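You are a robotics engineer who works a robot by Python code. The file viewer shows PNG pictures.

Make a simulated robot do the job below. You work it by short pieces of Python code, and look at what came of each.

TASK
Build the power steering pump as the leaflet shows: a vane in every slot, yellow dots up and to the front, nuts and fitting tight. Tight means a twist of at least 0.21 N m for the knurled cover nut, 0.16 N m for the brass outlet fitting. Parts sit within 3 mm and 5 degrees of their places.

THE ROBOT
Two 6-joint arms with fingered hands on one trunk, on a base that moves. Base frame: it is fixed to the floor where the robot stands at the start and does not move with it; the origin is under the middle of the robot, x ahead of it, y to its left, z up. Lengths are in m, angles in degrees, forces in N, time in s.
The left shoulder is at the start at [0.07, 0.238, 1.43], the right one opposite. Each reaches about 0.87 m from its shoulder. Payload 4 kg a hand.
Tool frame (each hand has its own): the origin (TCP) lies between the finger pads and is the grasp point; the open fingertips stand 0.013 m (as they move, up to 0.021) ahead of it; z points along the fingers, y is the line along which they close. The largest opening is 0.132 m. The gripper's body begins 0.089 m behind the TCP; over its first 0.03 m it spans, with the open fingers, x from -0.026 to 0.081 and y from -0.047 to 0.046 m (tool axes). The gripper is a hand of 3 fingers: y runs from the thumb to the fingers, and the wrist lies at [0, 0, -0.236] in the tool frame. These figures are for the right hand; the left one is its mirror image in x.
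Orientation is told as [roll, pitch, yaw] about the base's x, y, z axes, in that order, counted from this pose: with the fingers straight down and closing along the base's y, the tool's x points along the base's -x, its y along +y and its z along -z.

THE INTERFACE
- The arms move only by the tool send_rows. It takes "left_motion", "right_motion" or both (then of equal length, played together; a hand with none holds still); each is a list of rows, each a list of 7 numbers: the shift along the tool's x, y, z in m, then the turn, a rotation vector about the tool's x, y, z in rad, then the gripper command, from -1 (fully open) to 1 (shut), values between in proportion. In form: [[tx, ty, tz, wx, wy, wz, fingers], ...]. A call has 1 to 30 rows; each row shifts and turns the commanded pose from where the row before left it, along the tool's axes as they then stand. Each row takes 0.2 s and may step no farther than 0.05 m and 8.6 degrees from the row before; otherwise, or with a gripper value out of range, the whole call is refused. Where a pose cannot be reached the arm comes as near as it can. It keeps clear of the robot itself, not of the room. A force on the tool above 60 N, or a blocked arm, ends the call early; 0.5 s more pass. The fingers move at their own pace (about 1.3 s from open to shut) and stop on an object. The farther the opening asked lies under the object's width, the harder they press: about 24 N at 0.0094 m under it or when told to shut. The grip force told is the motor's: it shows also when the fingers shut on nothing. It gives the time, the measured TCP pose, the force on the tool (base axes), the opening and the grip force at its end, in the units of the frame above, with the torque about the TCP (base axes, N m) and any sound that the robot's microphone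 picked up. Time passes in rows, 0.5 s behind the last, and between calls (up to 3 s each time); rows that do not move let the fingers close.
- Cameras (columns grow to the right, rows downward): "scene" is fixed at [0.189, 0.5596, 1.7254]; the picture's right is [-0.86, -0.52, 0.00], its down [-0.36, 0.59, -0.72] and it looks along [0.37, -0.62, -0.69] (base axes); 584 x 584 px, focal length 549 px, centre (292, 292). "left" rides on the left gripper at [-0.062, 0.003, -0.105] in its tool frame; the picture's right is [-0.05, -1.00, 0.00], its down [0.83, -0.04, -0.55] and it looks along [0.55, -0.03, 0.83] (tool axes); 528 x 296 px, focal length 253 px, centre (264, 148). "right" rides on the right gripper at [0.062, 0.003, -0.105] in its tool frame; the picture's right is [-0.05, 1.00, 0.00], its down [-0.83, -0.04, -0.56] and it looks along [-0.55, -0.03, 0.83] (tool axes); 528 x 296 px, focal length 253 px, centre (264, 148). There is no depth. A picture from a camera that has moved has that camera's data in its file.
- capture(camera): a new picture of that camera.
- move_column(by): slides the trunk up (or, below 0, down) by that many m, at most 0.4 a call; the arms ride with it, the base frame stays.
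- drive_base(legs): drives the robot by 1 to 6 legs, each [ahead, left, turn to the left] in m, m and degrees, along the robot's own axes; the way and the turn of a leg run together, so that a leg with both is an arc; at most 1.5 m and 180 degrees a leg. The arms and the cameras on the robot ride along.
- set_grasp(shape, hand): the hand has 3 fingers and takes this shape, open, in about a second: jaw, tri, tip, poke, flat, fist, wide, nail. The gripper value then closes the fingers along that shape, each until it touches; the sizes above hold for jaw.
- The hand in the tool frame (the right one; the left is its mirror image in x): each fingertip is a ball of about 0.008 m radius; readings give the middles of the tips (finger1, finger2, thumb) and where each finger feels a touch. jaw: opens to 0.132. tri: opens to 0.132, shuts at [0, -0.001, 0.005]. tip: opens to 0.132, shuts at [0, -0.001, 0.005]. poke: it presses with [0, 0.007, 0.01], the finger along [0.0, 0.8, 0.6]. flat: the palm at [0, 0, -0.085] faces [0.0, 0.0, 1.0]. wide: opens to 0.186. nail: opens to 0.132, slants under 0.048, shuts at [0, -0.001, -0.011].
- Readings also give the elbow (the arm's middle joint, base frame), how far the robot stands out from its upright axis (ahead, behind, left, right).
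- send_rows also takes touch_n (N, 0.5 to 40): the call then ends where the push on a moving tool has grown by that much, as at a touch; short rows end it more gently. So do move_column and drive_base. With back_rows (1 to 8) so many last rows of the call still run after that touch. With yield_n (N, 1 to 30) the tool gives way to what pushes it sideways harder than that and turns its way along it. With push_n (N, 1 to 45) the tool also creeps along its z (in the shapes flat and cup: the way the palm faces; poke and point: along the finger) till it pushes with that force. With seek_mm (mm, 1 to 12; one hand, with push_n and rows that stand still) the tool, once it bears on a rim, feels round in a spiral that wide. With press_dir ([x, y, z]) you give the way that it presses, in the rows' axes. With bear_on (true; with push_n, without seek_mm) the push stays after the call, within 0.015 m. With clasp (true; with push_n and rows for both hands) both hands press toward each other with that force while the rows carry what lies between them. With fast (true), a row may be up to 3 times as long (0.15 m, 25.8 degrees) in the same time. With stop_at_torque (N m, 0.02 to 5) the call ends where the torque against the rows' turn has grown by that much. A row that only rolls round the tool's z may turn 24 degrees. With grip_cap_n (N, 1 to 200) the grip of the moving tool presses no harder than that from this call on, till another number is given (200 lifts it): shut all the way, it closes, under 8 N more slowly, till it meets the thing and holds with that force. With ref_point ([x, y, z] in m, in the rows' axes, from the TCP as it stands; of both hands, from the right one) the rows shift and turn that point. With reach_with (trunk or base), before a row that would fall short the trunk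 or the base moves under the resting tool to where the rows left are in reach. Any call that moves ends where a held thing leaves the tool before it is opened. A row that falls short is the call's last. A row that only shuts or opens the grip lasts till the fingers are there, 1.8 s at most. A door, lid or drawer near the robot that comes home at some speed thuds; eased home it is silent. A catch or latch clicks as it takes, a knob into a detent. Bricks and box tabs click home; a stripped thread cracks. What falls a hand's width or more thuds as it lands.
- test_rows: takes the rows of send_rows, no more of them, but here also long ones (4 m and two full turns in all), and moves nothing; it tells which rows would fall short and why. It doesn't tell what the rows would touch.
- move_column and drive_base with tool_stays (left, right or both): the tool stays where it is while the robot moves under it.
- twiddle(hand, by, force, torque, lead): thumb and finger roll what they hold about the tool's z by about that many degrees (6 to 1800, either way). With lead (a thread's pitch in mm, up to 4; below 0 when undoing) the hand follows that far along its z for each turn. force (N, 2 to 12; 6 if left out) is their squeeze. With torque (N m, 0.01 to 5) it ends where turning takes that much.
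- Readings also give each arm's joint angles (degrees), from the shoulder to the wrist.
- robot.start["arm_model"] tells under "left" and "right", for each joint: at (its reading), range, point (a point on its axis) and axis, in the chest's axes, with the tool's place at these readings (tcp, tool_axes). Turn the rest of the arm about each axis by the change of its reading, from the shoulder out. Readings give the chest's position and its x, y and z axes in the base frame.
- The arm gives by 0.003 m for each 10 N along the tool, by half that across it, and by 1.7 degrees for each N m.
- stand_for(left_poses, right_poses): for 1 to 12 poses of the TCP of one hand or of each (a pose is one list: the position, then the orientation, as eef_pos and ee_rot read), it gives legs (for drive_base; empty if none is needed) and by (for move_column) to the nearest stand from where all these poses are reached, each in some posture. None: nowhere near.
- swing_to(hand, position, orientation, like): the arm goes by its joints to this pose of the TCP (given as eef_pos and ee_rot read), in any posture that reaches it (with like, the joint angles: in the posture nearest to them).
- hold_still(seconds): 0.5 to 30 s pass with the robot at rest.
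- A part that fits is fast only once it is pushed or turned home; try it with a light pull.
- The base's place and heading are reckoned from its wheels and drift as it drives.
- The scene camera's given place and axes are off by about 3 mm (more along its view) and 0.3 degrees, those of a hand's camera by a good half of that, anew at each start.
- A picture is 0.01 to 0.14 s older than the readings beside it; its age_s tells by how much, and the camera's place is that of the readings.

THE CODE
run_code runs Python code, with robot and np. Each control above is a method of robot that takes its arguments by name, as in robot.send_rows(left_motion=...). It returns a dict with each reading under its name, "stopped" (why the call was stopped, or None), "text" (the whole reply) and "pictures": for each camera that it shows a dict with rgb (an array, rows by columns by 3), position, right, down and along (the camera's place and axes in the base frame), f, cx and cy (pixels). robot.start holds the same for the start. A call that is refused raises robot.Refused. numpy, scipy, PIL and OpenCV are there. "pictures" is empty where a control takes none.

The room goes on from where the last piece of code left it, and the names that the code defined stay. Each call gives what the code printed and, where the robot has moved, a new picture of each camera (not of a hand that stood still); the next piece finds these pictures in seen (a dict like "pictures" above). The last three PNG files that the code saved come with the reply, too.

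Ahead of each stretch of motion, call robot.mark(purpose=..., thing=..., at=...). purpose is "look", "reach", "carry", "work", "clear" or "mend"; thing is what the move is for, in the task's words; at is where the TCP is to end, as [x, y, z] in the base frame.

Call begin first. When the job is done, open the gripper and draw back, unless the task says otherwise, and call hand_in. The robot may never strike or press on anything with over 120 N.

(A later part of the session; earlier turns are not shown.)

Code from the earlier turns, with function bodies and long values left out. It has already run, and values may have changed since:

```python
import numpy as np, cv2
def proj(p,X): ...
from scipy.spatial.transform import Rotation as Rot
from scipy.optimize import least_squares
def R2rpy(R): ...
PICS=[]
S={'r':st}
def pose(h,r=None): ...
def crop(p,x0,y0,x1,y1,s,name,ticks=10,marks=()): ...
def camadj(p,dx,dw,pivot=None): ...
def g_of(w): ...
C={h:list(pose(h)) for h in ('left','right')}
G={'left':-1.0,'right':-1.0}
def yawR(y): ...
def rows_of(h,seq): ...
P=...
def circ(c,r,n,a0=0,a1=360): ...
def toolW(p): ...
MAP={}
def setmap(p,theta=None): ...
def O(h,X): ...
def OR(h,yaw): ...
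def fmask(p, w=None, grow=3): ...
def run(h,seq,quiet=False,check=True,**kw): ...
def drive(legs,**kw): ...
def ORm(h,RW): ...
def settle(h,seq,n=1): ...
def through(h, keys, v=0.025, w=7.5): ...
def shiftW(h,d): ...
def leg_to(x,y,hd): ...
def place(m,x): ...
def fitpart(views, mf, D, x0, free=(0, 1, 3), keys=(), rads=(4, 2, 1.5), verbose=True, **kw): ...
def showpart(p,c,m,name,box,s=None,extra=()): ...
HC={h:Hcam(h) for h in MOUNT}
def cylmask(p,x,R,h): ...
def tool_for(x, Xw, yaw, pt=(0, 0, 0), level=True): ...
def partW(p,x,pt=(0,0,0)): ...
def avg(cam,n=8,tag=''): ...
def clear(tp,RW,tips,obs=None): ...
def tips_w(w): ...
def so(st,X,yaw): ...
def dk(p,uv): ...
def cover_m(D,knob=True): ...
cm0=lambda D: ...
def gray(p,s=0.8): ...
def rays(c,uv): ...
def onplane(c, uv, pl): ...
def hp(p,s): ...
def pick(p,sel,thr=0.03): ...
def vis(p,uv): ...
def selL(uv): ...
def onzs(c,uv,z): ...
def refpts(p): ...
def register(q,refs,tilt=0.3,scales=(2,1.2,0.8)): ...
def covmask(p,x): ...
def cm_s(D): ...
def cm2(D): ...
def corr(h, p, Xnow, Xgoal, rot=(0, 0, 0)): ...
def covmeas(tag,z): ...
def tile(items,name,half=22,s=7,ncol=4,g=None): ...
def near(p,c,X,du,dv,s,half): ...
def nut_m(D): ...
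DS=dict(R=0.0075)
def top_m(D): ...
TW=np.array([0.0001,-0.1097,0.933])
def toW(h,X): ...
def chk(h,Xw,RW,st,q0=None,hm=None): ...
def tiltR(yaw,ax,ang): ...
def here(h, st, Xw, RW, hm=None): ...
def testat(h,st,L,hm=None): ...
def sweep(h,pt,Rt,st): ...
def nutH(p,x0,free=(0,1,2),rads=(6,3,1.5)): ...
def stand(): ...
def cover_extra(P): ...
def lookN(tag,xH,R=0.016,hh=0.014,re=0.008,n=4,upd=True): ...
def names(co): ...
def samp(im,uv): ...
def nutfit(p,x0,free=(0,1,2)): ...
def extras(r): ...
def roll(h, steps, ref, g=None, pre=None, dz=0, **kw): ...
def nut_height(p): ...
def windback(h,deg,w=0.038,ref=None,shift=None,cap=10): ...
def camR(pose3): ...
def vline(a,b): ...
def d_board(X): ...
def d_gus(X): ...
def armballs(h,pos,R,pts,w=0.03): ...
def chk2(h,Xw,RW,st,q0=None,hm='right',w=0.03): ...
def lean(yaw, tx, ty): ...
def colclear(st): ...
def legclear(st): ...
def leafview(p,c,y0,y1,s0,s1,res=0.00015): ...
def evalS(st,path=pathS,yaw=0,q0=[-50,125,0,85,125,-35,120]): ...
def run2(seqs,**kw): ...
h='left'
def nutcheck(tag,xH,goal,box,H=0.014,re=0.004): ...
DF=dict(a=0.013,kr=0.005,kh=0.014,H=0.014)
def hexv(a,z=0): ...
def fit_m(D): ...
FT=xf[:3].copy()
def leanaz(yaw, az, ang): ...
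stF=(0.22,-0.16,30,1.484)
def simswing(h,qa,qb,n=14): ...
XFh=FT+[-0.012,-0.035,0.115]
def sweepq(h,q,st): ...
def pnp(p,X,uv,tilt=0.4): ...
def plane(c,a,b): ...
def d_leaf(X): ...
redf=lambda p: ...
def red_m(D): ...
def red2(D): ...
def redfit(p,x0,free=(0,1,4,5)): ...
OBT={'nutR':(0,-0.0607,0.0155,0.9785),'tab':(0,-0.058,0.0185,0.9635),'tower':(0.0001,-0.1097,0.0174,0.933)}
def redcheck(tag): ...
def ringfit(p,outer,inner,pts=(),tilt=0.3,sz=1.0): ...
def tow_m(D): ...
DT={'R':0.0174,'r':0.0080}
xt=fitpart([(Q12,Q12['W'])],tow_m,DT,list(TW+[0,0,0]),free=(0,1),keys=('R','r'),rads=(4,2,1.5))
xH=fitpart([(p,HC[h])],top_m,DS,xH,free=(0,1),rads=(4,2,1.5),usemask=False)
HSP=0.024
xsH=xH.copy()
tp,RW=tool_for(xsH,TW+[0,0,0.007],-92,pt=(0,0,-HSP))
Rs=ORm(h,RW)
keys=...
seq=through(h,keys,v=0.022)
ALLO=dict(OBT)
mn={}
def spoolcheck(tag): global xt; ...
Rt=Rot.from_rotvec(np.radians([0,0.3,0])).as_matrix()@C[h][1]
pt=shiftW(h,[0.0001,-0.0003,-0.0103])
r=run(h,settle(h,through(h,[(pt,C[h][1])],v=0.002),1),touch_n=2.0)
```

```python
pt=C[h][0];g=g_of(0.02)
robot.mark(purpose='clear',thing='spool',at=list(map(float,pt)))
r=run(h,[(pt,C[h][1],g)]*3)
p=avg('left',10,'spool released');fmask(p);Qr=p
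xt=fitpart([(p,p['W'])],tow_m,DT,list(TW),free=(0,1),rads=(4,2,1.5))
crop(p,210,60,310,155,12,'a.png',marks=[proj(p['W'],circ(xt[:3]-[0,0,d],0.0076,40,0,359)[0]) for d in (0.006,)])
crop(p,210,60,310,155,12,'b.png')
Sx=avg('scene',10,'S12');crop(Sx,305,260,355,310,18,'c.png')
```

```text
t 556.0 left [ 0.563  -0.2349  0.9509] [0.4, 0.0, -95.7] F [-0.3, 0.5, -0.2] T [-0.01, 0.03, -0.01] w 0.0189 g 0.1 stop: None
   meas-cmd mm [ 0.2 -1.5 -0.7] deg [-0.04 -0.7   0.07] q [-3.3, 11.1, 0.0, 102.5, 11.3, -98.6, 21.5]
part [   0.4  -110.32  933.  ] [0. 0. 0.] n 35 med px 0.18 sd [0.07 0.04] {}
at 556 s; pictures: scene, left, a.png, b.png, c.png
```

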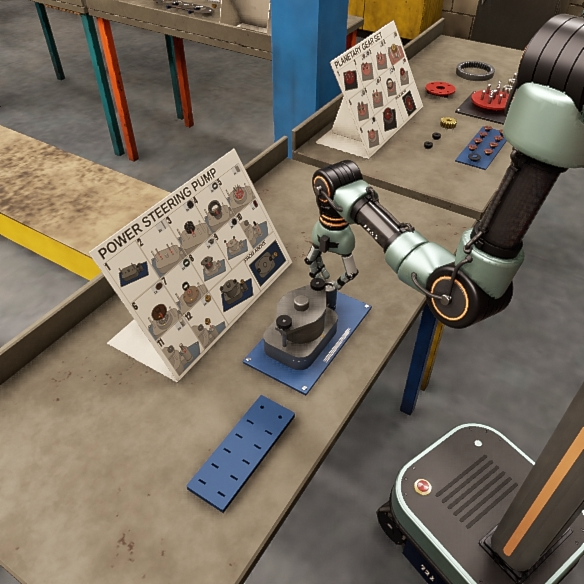

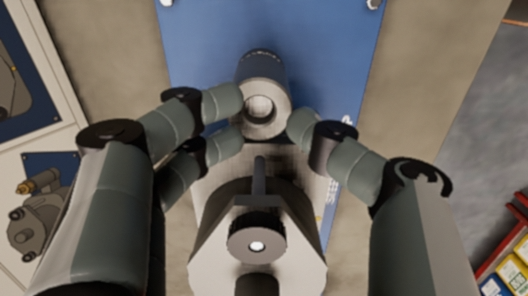

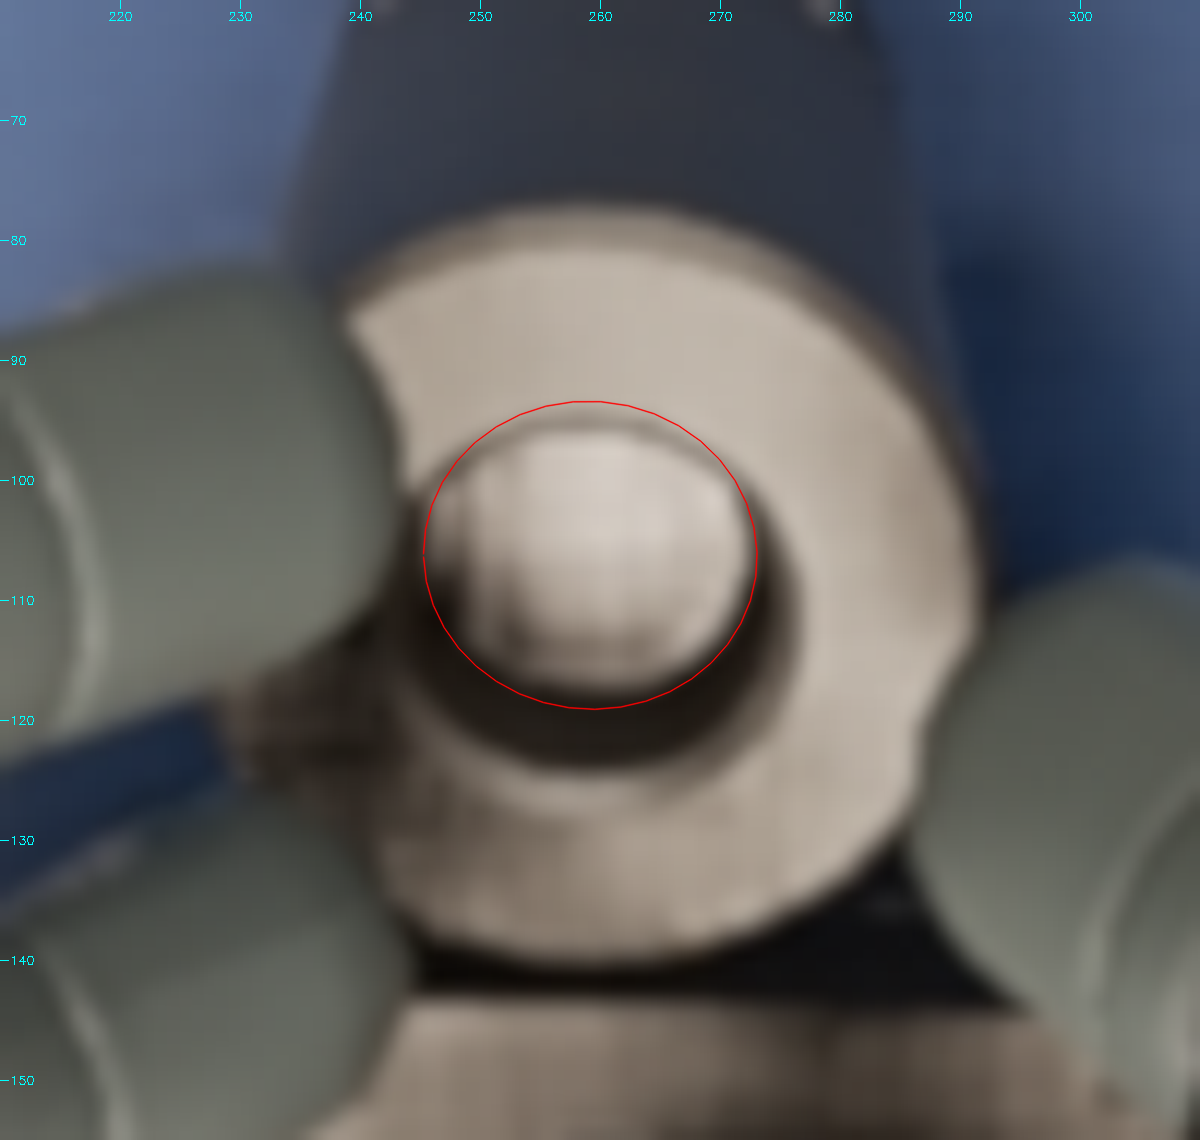

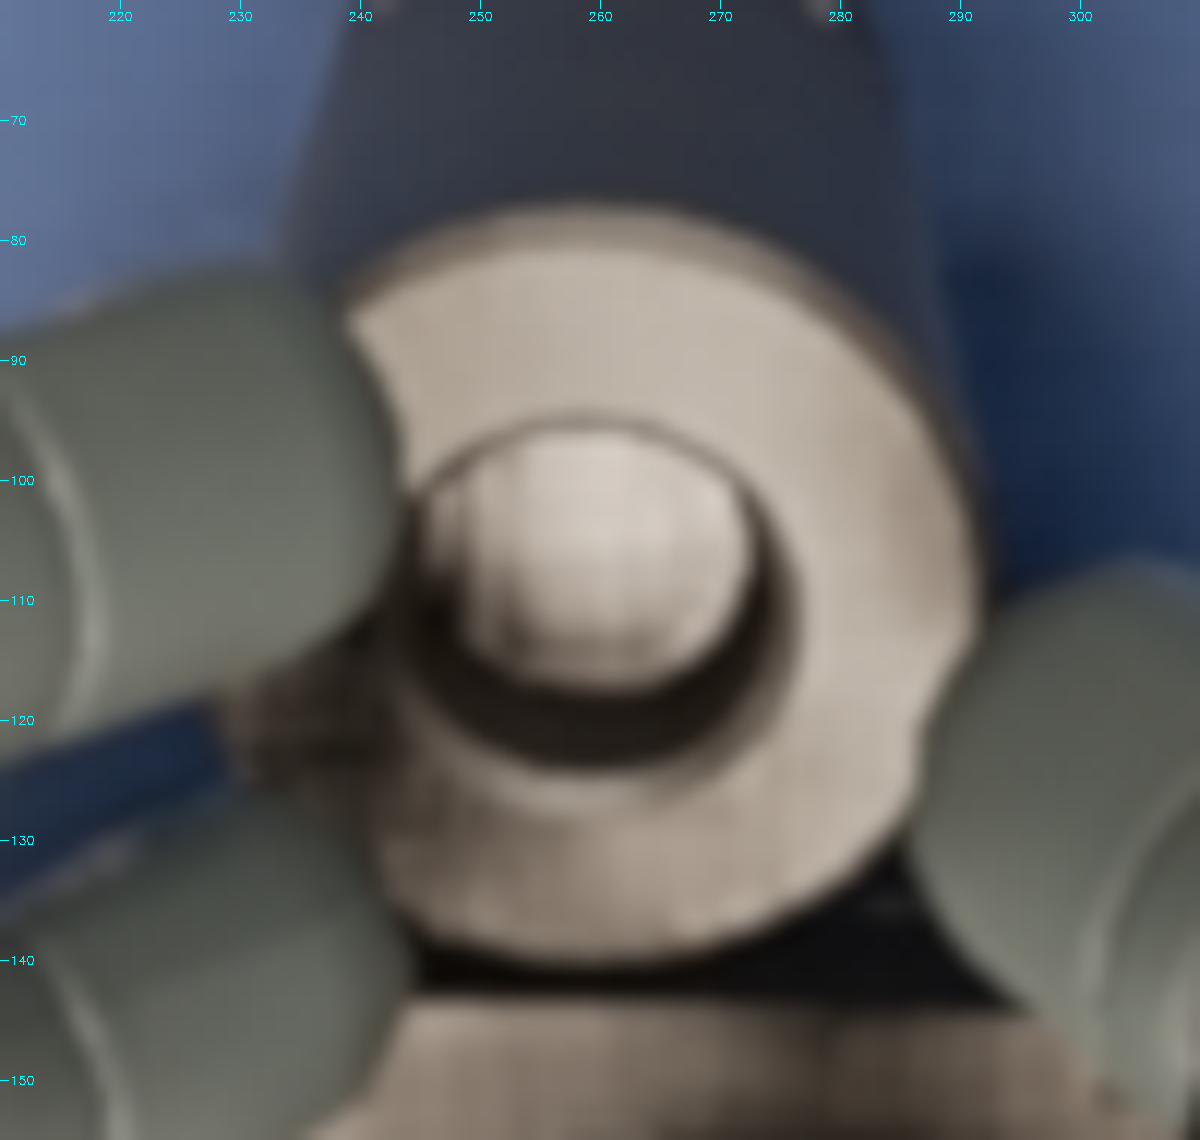

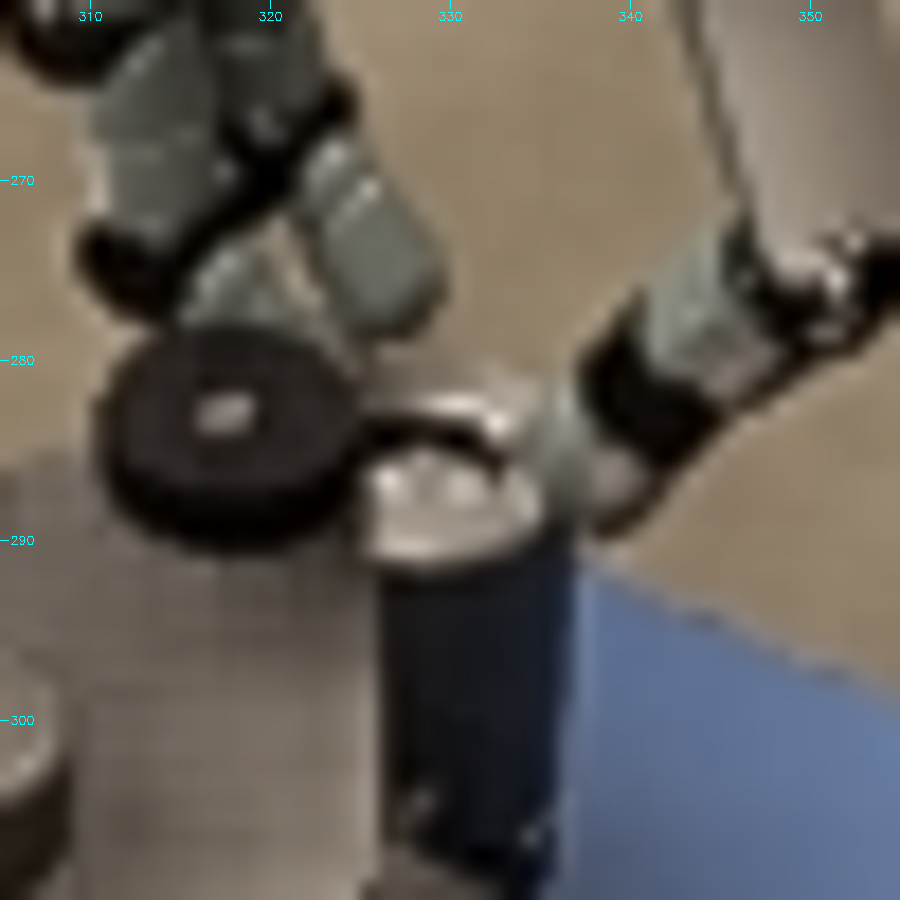

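```python
MAP['right']=(MAP['left'][0],MAP['left'][1].copy());print(MAP)
print(leg_to(*stF[:3]))
sweep('right',C['right'][0],C['right'][1],stF)
XLp=np.array([0.005,-0.06,1.035]);RL=OR('left',-92)
print(chk2('left',XLp,yawR(-92),stand(),hm='left'))
sweep('left',O('left',XLp),RL,stF)
```

```text
{'left': (np.float64(-3.7665983169122796), array([ 0.5722, -0.1247,  0.0025])), 'right': (np.float64(-3.7665983169122796), array([ 0.5722, -0.1247,  0.0025]))}
[0.15851880338785607, 0.1731245036164252, 54.7]
[[  0.075  -0.334 -24.7    -0.286  -0.895   0.992   0.794]
 [  0.096  -0.323 -19.23   -0.205  -0.862   0.992   0.727]
 [  0.117  -0.311 -13.76   -0.126  -0.821   0.992   0.658]
 [  0.135  -0.297  -8.29   -0.052  -0.773   0.992   0.589]
 [  0.153  -0.282  -2.82    0.017  -0.718   0.992   0.517]
 [  0.169  -0.264   2.65    0.081  -0.657   0.992   0.443]
 [  0.183  -0.246   8.12    0.138  -0.59    0.992   0.367]
 [  0.195  -0.226  13.59    0.189  -0.518   0.992   0.289]
 [  0.206  -0.205  19.06    0.233  -0.441   0.992   0.21 ]
 [  0.214  -0.183  24.53    0.269  -0.36    0.992   0.131]
 [  0.22   -0.16   30.      0.298  -0.277   0.992   0.052]]
(array([  -2.7705,   28.1893,    0.    ,  114.007 ,   29.8336, -108.4147,   30.6287]), np.float64(0.06707231227043849), np.float64(6.585323173541482), np.float64(171.47480671174768), np.float64(396.9102605389282), np.float64(172.70637910227612))
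[[  0.075  -0.334 -24.7     0.005  -0.06    1.035   0.171]
 [  0.096  -0.323 -19.23    0.006  -0.003   1.035   0.17 ]
 [  0.117  -0.311 -13.76    0.002   0.054   1.035   0.174]
 [  0.135  -0.297  -8.29   -0.008   0.11    1.035   0.182]
 [  0.153  -0.282  -2.82   -0.024   0.165   1.035   0.195]
 [  0.169  -0.264   2.65   -0.044   0.219   1.035   0.213]
 [  0.183  -0.246   8.12   -0.069   0.27    1.035   0.241]
 [  0.195  -0.226  13.59   -0.099   0.318   1.035   0.281]
 [  0.206  -0.205  19.06   -0.134   0.364   1.035   0.328]
 [  0.214  -0.183  24.53   -0.173   0.406   1.035   0.376]
 [  0.22   -0.16   30.     -0.215   0.444   1.035   0.423]]
at 556 s; pictures: none, as the robot has not moved
```

```python
sweepq('right',S['r']['right_joint angles'],stF)
t0=toW(h,C[h][0]);XLp=np.array([0.015,-0.055,1.035]);RL=OR('left',-92)
seq=through(h,[(O(h,t0+[0,-0.002,0.03]),C[h][1]),(O(h,[0.003,-0.10,1.006]),RL),(O(h,XLp),RL)],v=0.025)
seq=[(a,b,g_of(0.02) if i<2 else g_of(0.06)) for i,(a,b,c_) in enumerate(seq)]
robot.mark(purpose='clear',thing='spool',at=list(map(float,O(h,XLp))))
r=run(h,seq)
p=avg('left',10,'spool seen');fmask(p);u,v=proj(p['W'],TW).round().astype(int);print(u,v)
crop(p,max(u-40,0),max(v-40,0),u+40,v+40,12,'a.png',marks=[proj(p['W'],circ(TW,0.018,40,0,359)[0])])
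Sx=avg('scene',10,'S13');crop(Sx,250,240,380,400,7,'b.png')
```

```text
[[  0.075  -0.334 -24.7    -0.292  -0.895   0.992   0.797   0.313   0.142]
 [  0.096  -0.323 -19.23   -0.21   -0.862   0.992   0.73    0.305   0.109]
 [  0.117  -0.311 -13.76   -0.131  -0.822   0.992   0.661   0.298   0.081]
 [  0.135  -0.297  -8.29   -0.057  -0.774   0.992   0.592   0.292   0.068]
 [  0.153  -0.282  -2.82    0.012  -0.72    0.992   0.52    0.283   0.074]
 [  0.169  -0.264   2.65    0.076  -0.659   0.992   0.446   0.257   0.098]
 [  0.183  -0.246   8.12    0.134  -0.592   0.992   0.37    0.232   0.132]
 [  0.195  -0.226  13.59    0.185  -0.521   0.992   0.293   0.208   0.163]
 [  0.206  -0.205  19.06    0.229  -0.444   0.992   0.214   0.187   0.189]
 [  0.214  -0.183  24.53    0.266  -0.364   0.992   0.135   0.167   0.208]
 [  0.22   -0.16   30.      0.295  -0.281   0.992   0.056   0.15    0.222]]
t 557.6 left [ 0.5819 -0.1805  1.0368] [0.3, -0.3, -95.6] F [0.2, 0.8, -1.3] T [0.03, 0.01, 0.01] w 0.0594 g 0.1 stop: None
   meas-cmd mm [-1.7  0.1 -0.7] deg [-0.33 -0.27  0.17] q [-2.4, 29.4, 0.0, 113.1, 31.0, -107.2, 30.8]
287 -11
at 558 s; pictures: scene, left, a.png, b.png
```

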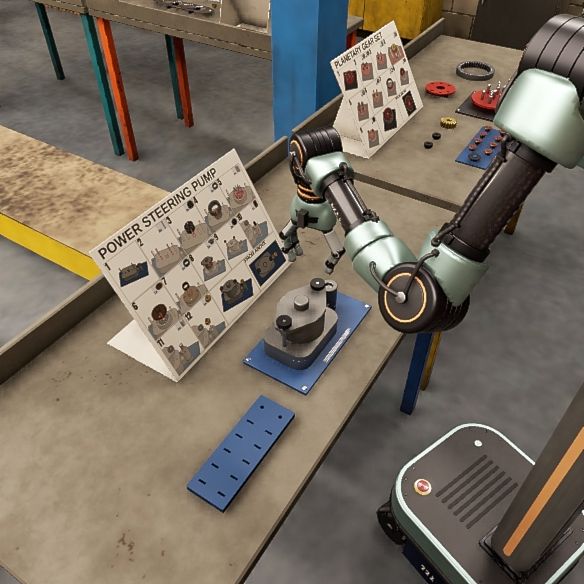

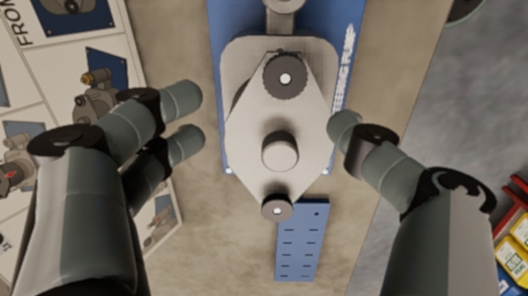

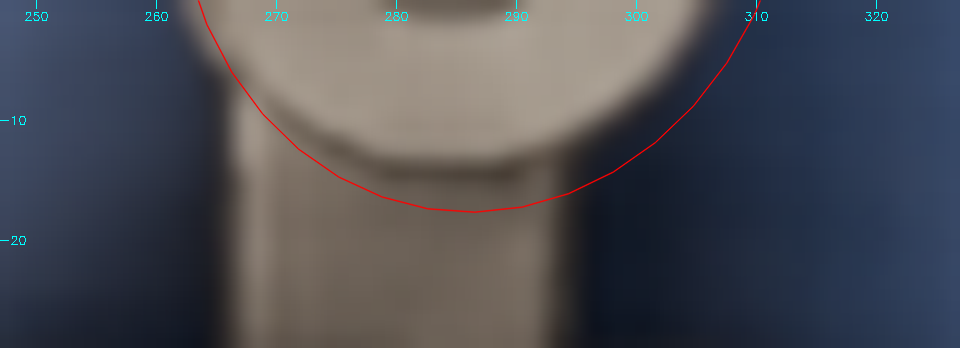

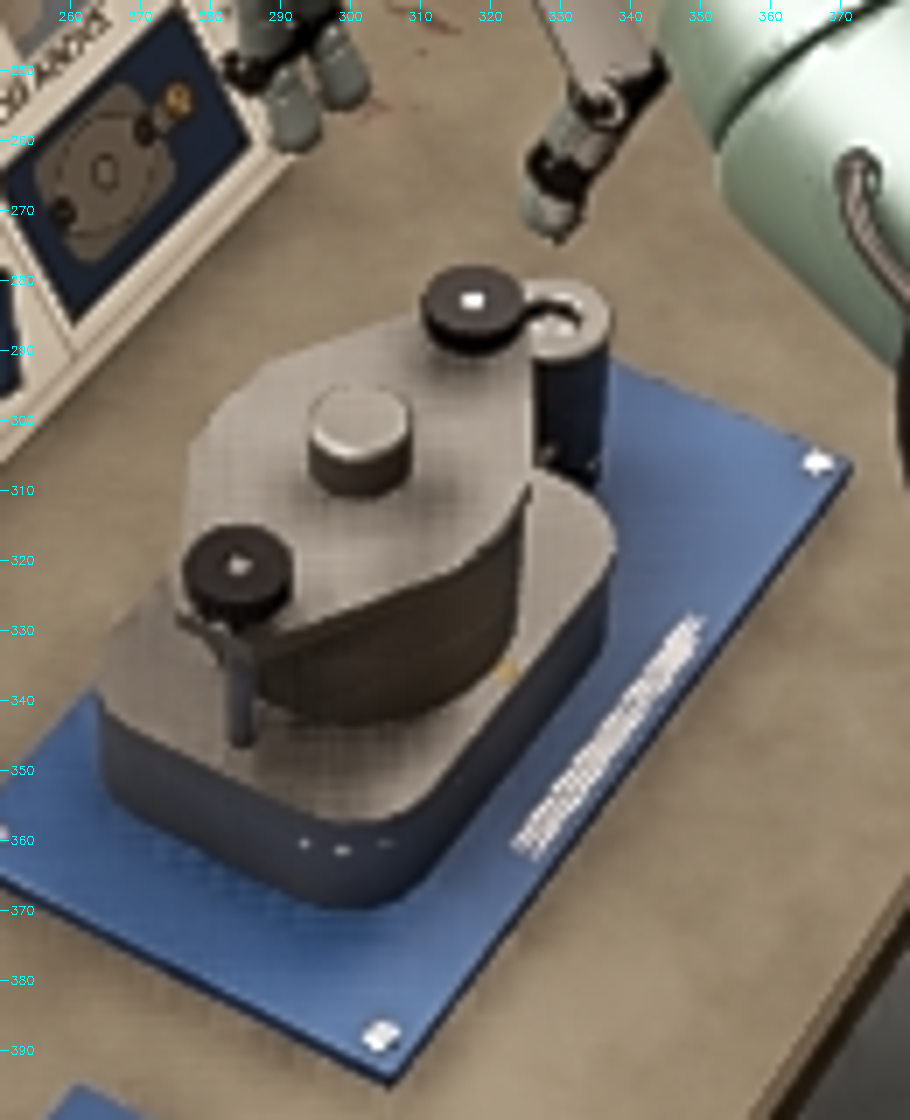

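```python
robot.mark(purpose='reach',thing='brass outlet fitting',at=list(map(float,O('right',XFh))))
r=drive([leg_to(*stF[:3])])
h='right'
p=avg('right',10,'fitting hover');fmask(p);c=p['W'];print(toolW(p))
m=place(fit_m(DF),np.r_[FT,-10,0,0])
crop(p,0,0,528,296,2.6,'a.png',ticks=20,marks=[proj(c,v[0]) for v in m.values()])
Sx=avg('scene',10,'S14');crop(Sx,150,100,450,400,3.5,'b.png')
```

```text
base [0.2198, -0.1543, 30.9] chest [0.2232, -0.1535, 1.4838] stop None
t 561.0 left [0.3858 0.3471 1.0358] [0.2, -0.2, -40.3] F [-0.1, 0.4, 0.0] T [0.01, 0.01, 0.0] w 0.0592 g 0.1 stop: None
t 561.0 right [ 0.8558 -0.4106  0.9932] [-0.1, -10.2, 77.1] F [1.0, 0.6, 0.5] T [-0.01, 0.0, -0.03] w 0.0446 g 0.0 stop: None
(array([ 0.3017, -0.2666,  0.9907]), array([[-0.1562, -0.9873,  0.0298],
       [-0.9717,  0.159 ,  0.1746],
       [-0.1771, -0.0017, -0.9842]]))
at 561 s; pictures: scene, right, left, a.png, b.png
```

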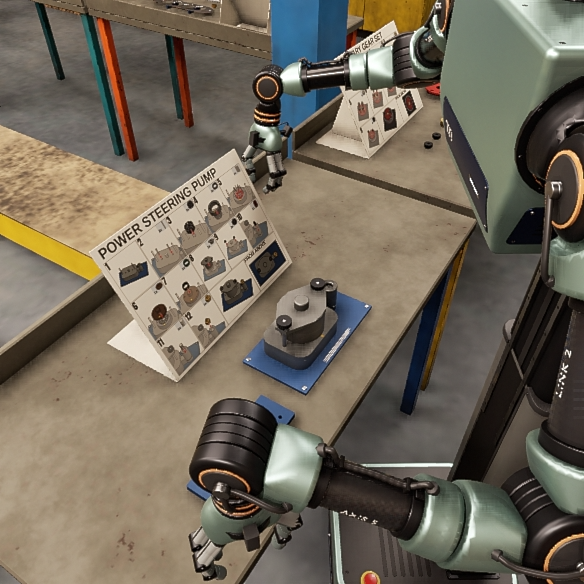

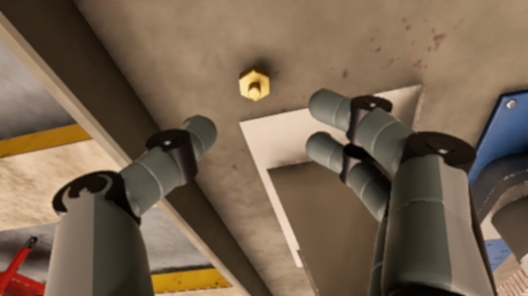

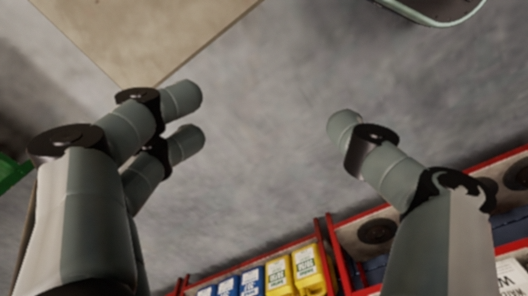

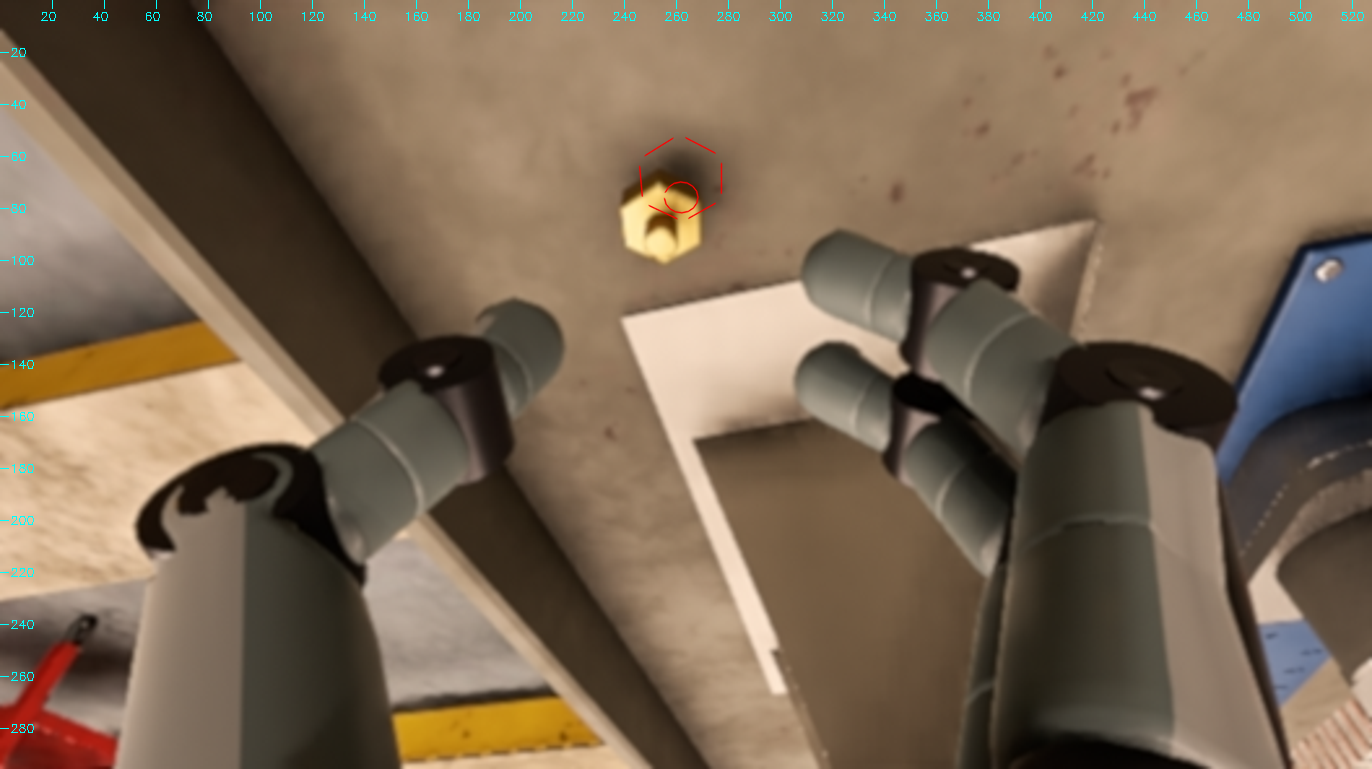

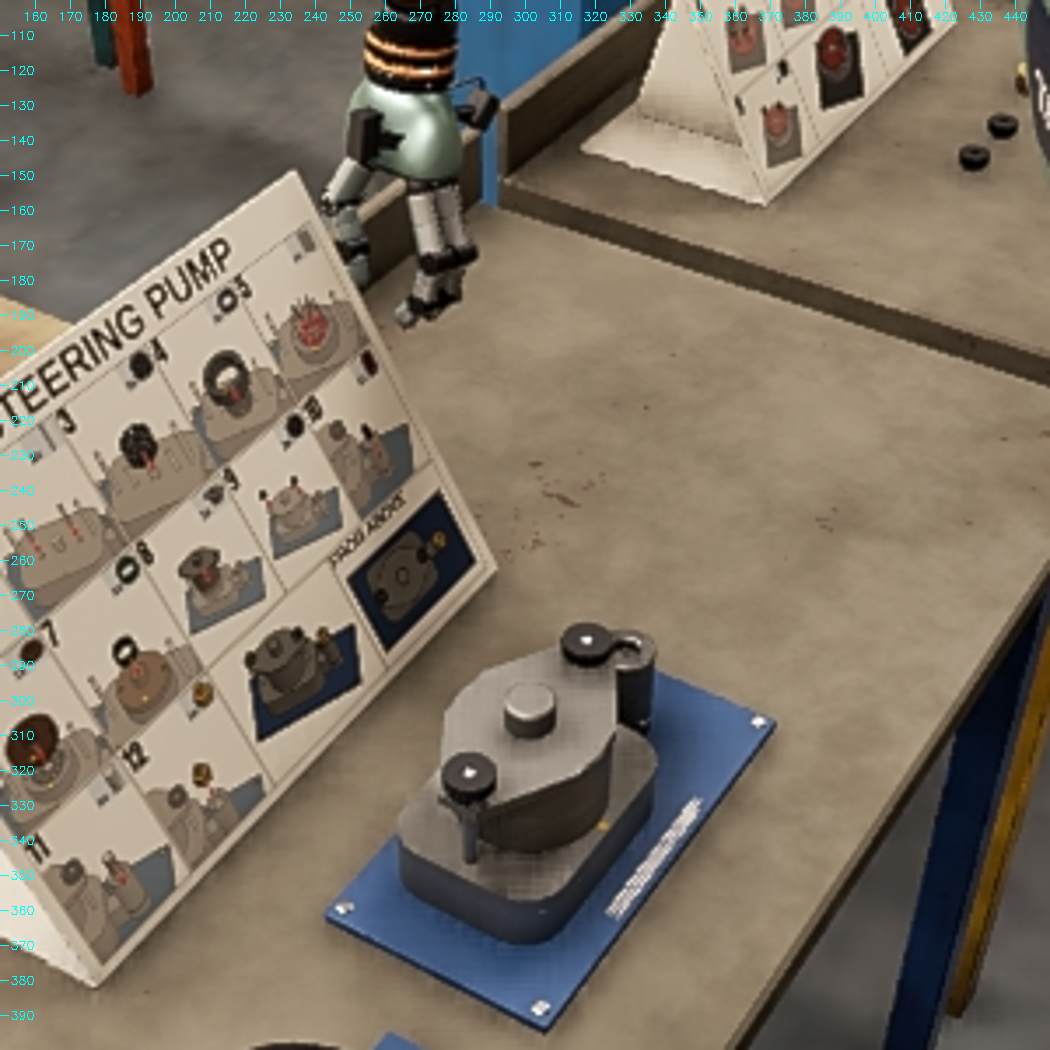

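```python
Fh=p
pnp(p,[(0.338,-0.197,0.862),(0.146,-0.197,0.861),(P['px1']-P['scin'],P['py0']+P['scin'],P['scz']),FT+[0,0,0.012]],[(239.3,122),(421,85),(511,103.5),(254.5,93.3)])
setmap(p)
xf=fitpart([(p,p['W'])],fit_m,DF,np.r_[FT,-10],free=(0,1,3),rads=(4,2,1.5),usemask=False)
showpart(p,p['W'],place(fit_m(DF),xf),'a.png',(225,55,285,115))
crop(p,225,55,285,115,18,'b.png')
```

```text
pnp d [-16.6 -15.3   5.6] rot [-0.45 -0.22 -2.07] res [[0.3, -0.2], [1.8, -1.1], [-1.1, 0.6], [-0.9, 0.8]]
tool in W [ 288.27 -283.23  995.78] [-0.4  -9.8  78.85] map -1.75 [ 576.33 -118.69   -2.58]
part [ 307.   -244.69  878.64] [-9.97  0.    0.  ] n 47 med px 0.42 sd [0.08 0.08 0.92] {}
at 561 s; pictures: a.png, b.png
```

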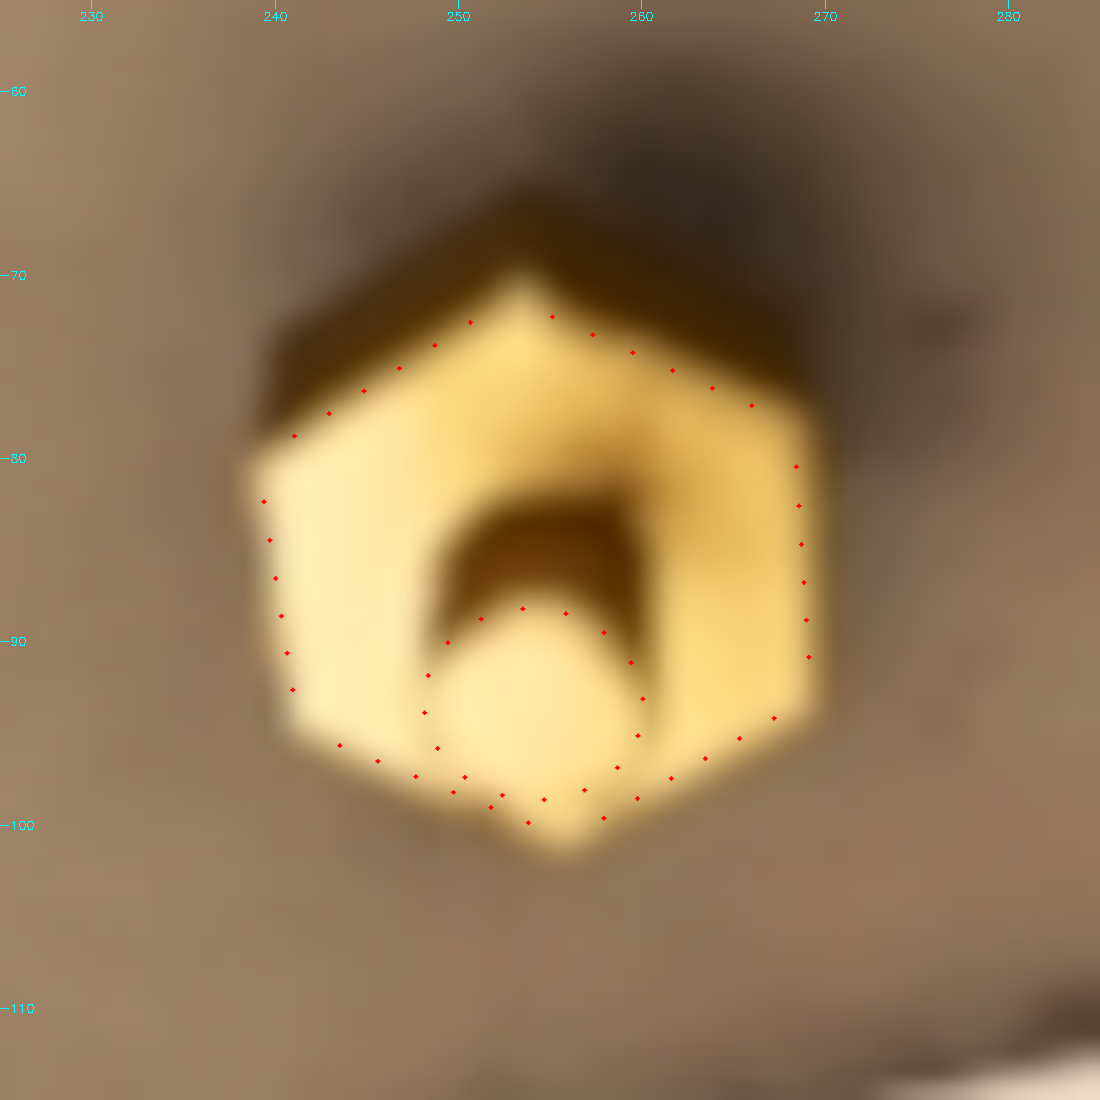

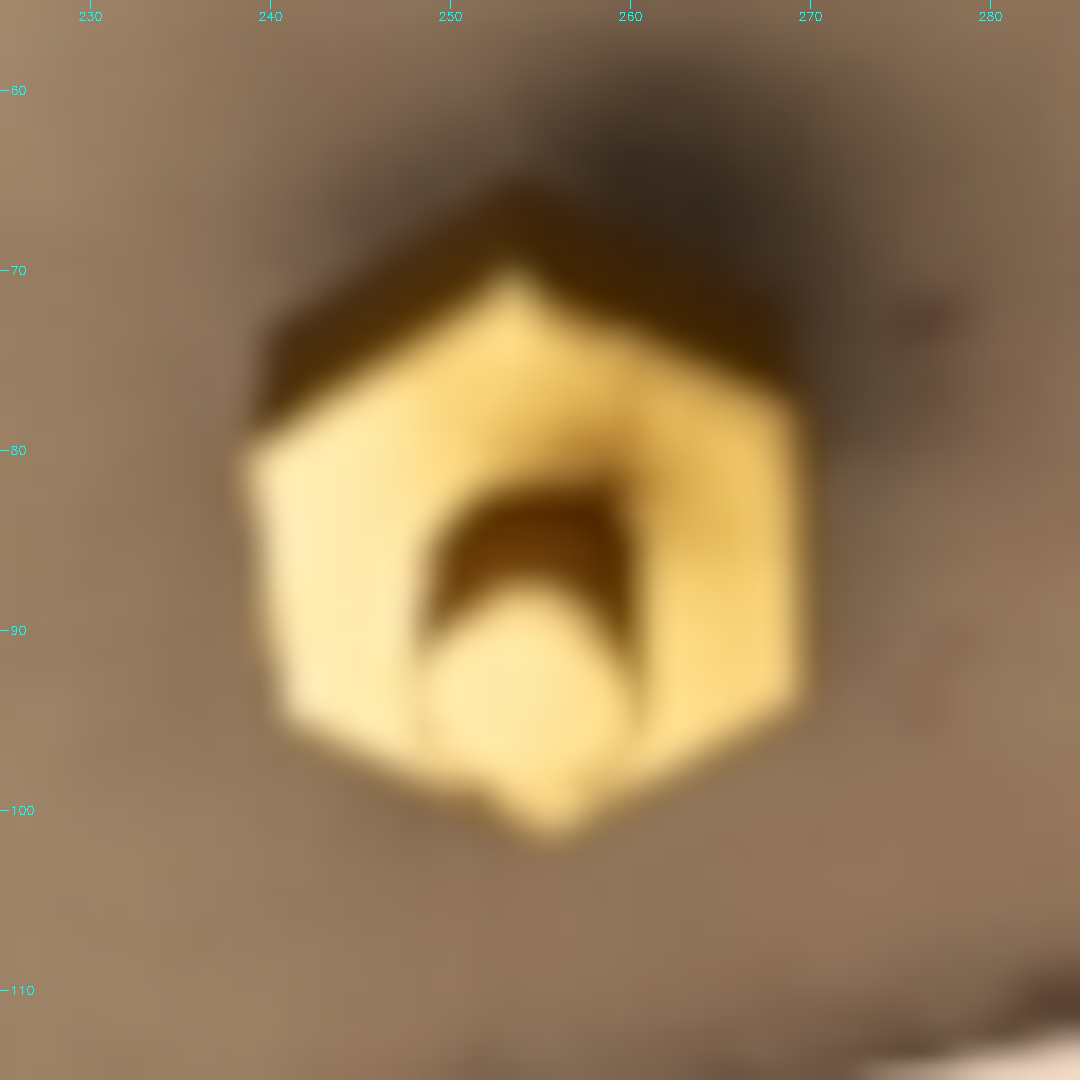

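```python
print([(q.get('tag'),round((q['C'][0][2]-toolW(q)[0][2])*1000,1)) for q in PICS if q.get('cam')=='right' and 'W0' in q][-14:])
MAP['right']=(MAP['right'][0],np.r_[MAP['right'][1][:2],0.001])
p=avg('right',10,'fitting hover2');fmask(p)
def pnp2(p,X,uv,w,tilt=0.15,sz=0.7):
    c0=p['W'];X=np.array(X);uv=np.array(uv);w=np.array(w)[:,None]
    def f(z):
        cc=camadj(c0,z[:3]*1e-3,z[3:]*3e-3);return np.r_[((proj(cc,X)-uv)*w).ravel()/0.5,z[3:]*3e-3/np.radians([tilt,tilt,1.5]),z[:3]/[15,15,sz]]
    s=least_squares(f,np.zeros(6));p['W']=camadj(c0,s.x[:3]*1e-3,s.x[3:]*3e-3);print('pnp d',s.x[:3].round(1),'rot',np.degrees(s.x[3:]*3e-3).round(2),'res',(proj(p['W'],X)-uv).round(1).tolist())
pnp2(p,[(0.338,-0.197,0.862),(0.146,-0.197,0.861),(P['px1']-P['scin'],P['py0']+P['scin'],P['scz']),FT+[0,0,0.012]],[(239.3,122),(421,85),(511,103.5),(254.5,93.3)],[0.2,0.2,1,0.6])
setmap(p)
xf=fitpart([(p,p['W'])],fit_m,DF,np.r_[FT,-10],free=(0,1,3),keys=('a',),rads=(4,2,1.5),usemask=False)
st=stand();print(st)
q0=np.array(S['r']['right_joint angles'])
for ln in (6,8,10):
    q,e,mg,dl,db,dg=chk2('right',xf[:3],leanaz(80,-100,ln),st,q0=q0,w=0.045);print('lean',ln,q.round(0),round(e,1),round(mg),'leaf',round(dl),'board',round(db),'gus',round(dg))
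for yaw in list(range(40,151,10))+list(range(-140,-29,10)):
    X=TW+[0,0,0.0155];q,e,mg,dl,db,dg=chk2('right',X,yawR(yaw),st,q0=q0+[0,0,0,0,0,0,0 if yaw>0 else 180],w=0.04)
    print(yaw,q.round(0),round(e,1),round(mg),'leaf',round(dl),[{k:float(v) for k,v in clear(X,yawR(yaw),tips_w(w),OBT).items() if k!='tower'} for w in (0.024,0.036)])
```

```text
[('green gripped', np.float64(-0.2)), ('green over boss', np.float64(0.8)), ('green down', np.float64(-0.3)), ('green released', np.float64(-0.1)), ('cover far', np.float64(0.5)), ('nutR over stud', np.float64(0.5)), ('nutR over stud', np.float64(-0.1)), ('nutR at tip', np.float64(1.0)), ('nutR on stud', np.float64(-0.4)), ('nutR stroke 1', np.float64(0.9)), ('nutR stroke 2', np.float64(0.8)), ('nutR stroke 3', np.float64(0.3)), ('nutR stroke 4', np.float64(0.8)), ('nutR stroke 5', np.float64(0.4))]
pnp d [2.2 0.9 0.5] rot [0.07 0.08 0.28] res [[-0.1, -0.7], [3.3, -1.7], [0.1, 0.2], [-0.6, 0.2]]
tool in W [ 289.95 -282.14  992.75] [ -0.01 -10.25  79.12] map -2.02 [ 575.97 -118.43    0.45]
part [ 307.31 -243.86  878.64] [-10.22   0.     0.  ] n 47 med px 0.15 sd [0.06 0.06 0.71 0.05] {'a': 13.57}
(0.2212, -0.1535, 30.9, 1.4838)
lean 6 [  15.   34.    0.   50.   40.  -70. -161.] 0.0 44 leaf 12 board 58 gus 96
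lean 8 [  15.   35.    0.   50.   43.  -69. -162.] 0.0 45 leaf 20 board 58 gus 100
lean 10 [  14.   35.    0.   50.   46.  -68. -164.] 0.0 45 leaf 28 board 59 gus 102
40 [-28.   2.   0. 123.   2. -95. -96.] 0.0 12 leaf 141 [{'nutR': -7.6, 'tab': -7.4}, {'nutR': -7.3, 'tab': -7.7}]
50 [ -28.    2.    0.  123.    2.  -95. -106.] 0.0 12 leaf 138 [{'nutR': -0.7, 'tab': -1.4}, {'nutR': 0.1, 'tab': -0.9}]
60 [ -28.    2.    0.  123.    2.  -95. -116.] 0.2 12 leaf 136 [{'nutR': 5.8, 'tab': 4.8}, {'nutR': 6.6, 'tab': 5.7}]
70 [ -28.    2.    0.  123.    2.  -95. -126.] 0.1 12 leaf 134 [{'nutR': 10.6, 'tab': 10.0}, {'nutR': 11.9, 'tab': 11.1}]
80 [ -28.    2.    0.  123.    2.  -95. -136.] 0.1 12 leaf 132 [{'nutR': 14.6, 'tab': 14.0}, {'nutR': 16.9, 'tab': 16.1}]
90 [ -28.    2.    0.  123.    2.  -95. -146.] 0.1 12 leaf 132 [{'nutR': 18.8, 'tab': 18.1}, {'nutR': 22.0, 'tab': 21.2}]
100 [ -28.    2.    0.  123.    2.  -95. -156.] 0.1 12 leaf 132 [{'nutR': 22.9, 'tab': 22.3}, {'nutR': 26.8, 'tab': 26.1}]
110 [ -28.    2.    0.  123.    2.  -95. -166.] 0.1 12 leaf 134 [{'nutR': 22.1, 'tab': 21.3}, {'nutR': 23.5, 'tab': 22.7}]
120 [ -28.    2.    0.  123.    2.  -95. -176.] 0.1 12 leaf 136 [{'nutR': 16.9, 'tab': 16.3}, {'nutR': 17.8, 'tab': 16.9}]
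130 [-28.   2.   0. 123.   2. -95. 174.] 0.1 12 leaf 138 [{'nutR': 11.2, 'tab': 11.1}, {'nutR': 11.8, 'tab': 11.0}]
140 [-28.   2.   0. 123.   2. -95. 164.] 0.1 12 leaf 141 [{'nutR': 4.5, 'tab': 5.9}, {'nutR': 5.0, 'tab': 5.0}]
150 [-28.   2.   0. 123.   2. -95. 154.] 0.1 12 leaf 145 [{'nutR': -2.2, 'tab': 1.2}, {'nutR': -2.5, 'tab': -0.7}]
-140 [-28.   2.   0. 123.   2. -95.  84.] 0.0 12 leaf 133 [{'nutR': 4.4, 'tab': 5.8}, {'nutR': 4.8, 'tab': 4.9}]
-130 [-28.   2.   0. 123.   2. -95.  74.] 0.0 12 leaf 131 [{'nutR': 11.0, 'tab': 10.9}, {'nutR': 11.6, 'tab': 10.9}]
-120 [-28.   2.   0. 123.   2. -95.  64.] 0.2 12 leaf 130 [{'nutR': 16.8, 'tab': 16.2}, {'nutR': 17.7, 'tab': 16.8}]
-110 [-28.   2.   0. 123.   2. -95.  54.] 0.1 12 leaf 129 [{'nutR': 21.9, 'tab': 21.2}, {'nutR': 23.4, 'tab': 22.5}]
-100 [-28.   2.   0. 123.   2. -95.  44.] 0.1 12 leaf 129 [{'nutR': 23.0, 'tab': 22.4}, {'nutR': 27.0, 'tab': 26.2}]
-90 [-28.   2.   0. 123.   2. -95.  34.] 0.1 12 leaf 130 [{'nutR': 18.8, 'tab': 18.2}, {'nutR': 22.1, 'tab': 21.3}]
-80 [-28.   2.   0. 123.   2. -95.  24.] 0.1 12 leaf 129 [{'nutR': 14.7, 'tab': 14.1}, {'nutR': 17.0, 'tab': 16.2}]
-70 [-28.   2.   0. 123.   2. -95.  14.] 0.1 12 leaf 129 [{'nutR': 10.7, 'tab': 10.1}, {'nutR': 12.0, 'tab': 11.2}]
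-60 [-28.   2.   0. 123.   2. -95.   4.] 0.1 12 leaf 130 [{'nutR': 5.9, 'tab': 5.0}, {'nutR': 6.8, 'tab': 5.8}]
-50 [-28.   2.   0. 123.   2. -95.  -6.] 0.1 12 leaf 131 [{'nutR': -0.5, 'tab': -1.3}, {'nutR': 0.3, 'tab': -0.7}]
-40 [-28.   2.   0. 123.   2. -95. -16.] 0.1 12 leaf 133 [{'nutR': -7.5, 'tab': -7.2}, {'nutR': -7.1, 'tab': -7.6}]
-30 [-28.   2.   0. 123.   2. -95. -26.] 0.1 12 leaf 136 [{'nutR': -11.4, 'tab': -10.4}, {'nutR': -11.2, 'tab': -10.1}]
at 561 s; pictures: none, as the robot has not moved
```

```python
def tst(L,h='right'):
    seq=[(O(h,X),ORm(h,R),G[h]) for X,R in L]
    print(robot.test_rows(**{h+'_motion':rows_of(h,seq)})['text'])
RFW=leanaz(80,-100,10);Xg=np.r_[xf[:2],0.879]
XT=TW+[0,0,0.016]
def lyaw(y,ln=10): return leanaz(y,y-180,ln)
for y in (110,80,60,-62,-90,-120,-137):
    q,e,mg,dl,db,dg=chk2('right',XT,lyaw(y),st,q0=q0+[0,0,0,0,0,0,0 if y>0 else 180],w=0.03);print(y,q.round(0),round(e,1),round(mg),{k:float(v) for k,v in clear(XT+[0,0,0.003],lyaw(y),tips_w(0.024),OBT).items()})
tst([(Xg,RFW),(np.array([0.23,-0.29,0.935]),lyaw(40)),(np.array([0.14,-0.255,0.95]),lyaw(-10)),(np.array([0.06,-0.19,0.975]),lyaw(-50)),(XT+[0,0,0.02],lyaw(-65)),(XT,lyaw(-65)),(XT,lyaw(-100)),(XT,lyaw(-135)),(XT,yawR(-135)),(XT,yawR(-65))])
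tst([(Xg,RFW),(np.array([0.23,-0.29,0.935]),lyaw(80)),(np.array([0.14,-0.255,0.95]),lyaw(90)),(np.array([0.06,-0.19,0.975]),lyaw(100)),(XT+[0,0,0.02],lyaw(110)),(XT,lyaw(110)),(XT,lyaw(60)),(XT,yawR(60)),(XT,yawR(112))])
```

```text
110 [ -30.   15.    0.  123.   23.  -88. -159.] 0.0 21 {'nutR': 22.0, 'tab': 21.5, 'tower': 5.2}
80 [ -33.   13.    0.  125.   17.  -83. -130.] 0.0 19 {'nutR': 14.0, 'tab': 13.4, 'tower': 5.2}
60 [ -35.    9.    0.  126.   11.  -82. -112.] 0.1 18 {'nutR': 6.4, 'tab': 5.8, 'tower': 5.2}
-62 [-27. -11.   0. 121. -20. -94.  -1.] 0.0 -1 {'nutR': 3.5, 'tab': 4.2, 'tower': 5.2}
-90 [ -24.   -8.    0.  119.  -17. -100.   28.] 0.0 2 {'nutR': 19.8, 'tab': 19.2, 'tower': 5.2}
-120 [ -21.   -3.    0.  118.   -8. -106.   60.] 0.0 7 {'nutR': 12.8, 'tab': 13.7, 'tower': 5.2}
-137 [ -20.   -0.    0.  117.   -2. -107.   79.] 0.0 8 {'nutR': 1.6, 'tab': 5.3, 'tower': 5.2}
right hand would fall short: row 5, 6, 7, 8 (row 5: the arm would meet the robot's body; short by 0.013 m and 2.0 degrees; another posture of the arm reaches the last pose; with reach_with the robot looks for a place from which the rows are in reach)
right fingertips at the last pose, as now bent (base frame): [[0.595, -0.204, 0.945], [0.604, -0.226, 0.945], [0.543, -0.239, 0.946]]
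every row is in reach
right fingertips at the last pose, as now bent (base frame): [[0.548, -0.248, 0.945], [0.54, -0.226, 0.945], [0.601, -0.216, 0.946]]
at 561 s; pictures: scene
```

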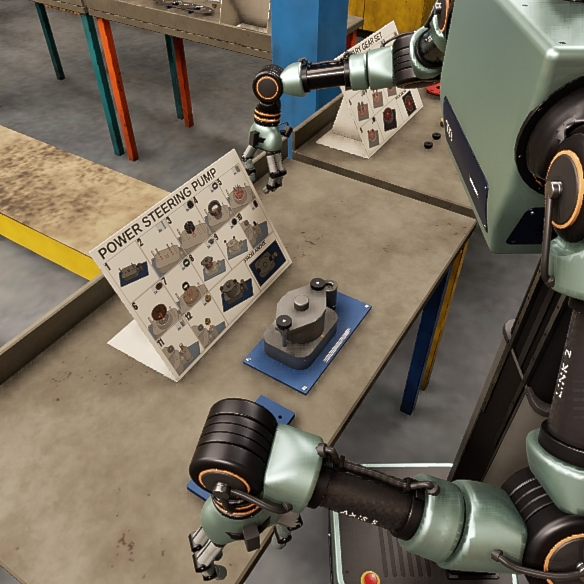

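```python
RFW=leanaz(79.8,-100.2,10);zt=RFW[:,2]
Xg=np.r_[xf[:2],0.8786-0.0045]-RFW@np.array([0,0.0004,0.0045]);print(Xg)
X1=Xg-zt*0.025
seq=through(h,[(O(h,Xg-zt*0.06),ORm(h,RFW)),(O(h,X1),ORm(h,RFW))],v=0.018)
robot.mark(purpose='reach',thing='brass outlet fitting',at=list(map(float,O(h,Xg))))
r=run(h,settle(h,seq,1),touch_n=6)
p=avg('right',10,'fitting near');fmask(p)
xf2=fitpart([(p,p['W'])],fit_m,DF,xf,free=(0,1,3),keys=('a',),rads=(6,4,2,1.5),usemask=False)
showpart(p,p['W'],place(fit_m(DF),xf2),'a.png',(200,50,330,160));Fn=p;print(toolW(p)[0],toW(h,pose(h)[0]))
```

```text
[ 0.3076 -0.2447  0.8785]
t 565.4 right [ 0.8717 -0.3763  0.9033] [0.0, -10.3, 77.6] F [0.0, 0.5, -0.4] T [-0.01, 0.0, -0.02] w 0.0446 g 0.0 stop: None
   meas-cmd mm [-2.1  1.8 -0.3] deg [ 0.29 -0.06 -0.18] q [9.2, 38.7, 0.0, 59.4, 49.6, -71.2, -159.1]
part [ 308.36 -244.13  878.64] [-10.98   0.     0.  ] n 52 med px 0.16 sd [0.04 0.04 0.52 0.03] {'a': 13.25}
[ 0.3068 -0.249   0.9032] [ 0.3046 -0.2473  0.9028]
at 565 s; pictures: scene, right, a.png
```

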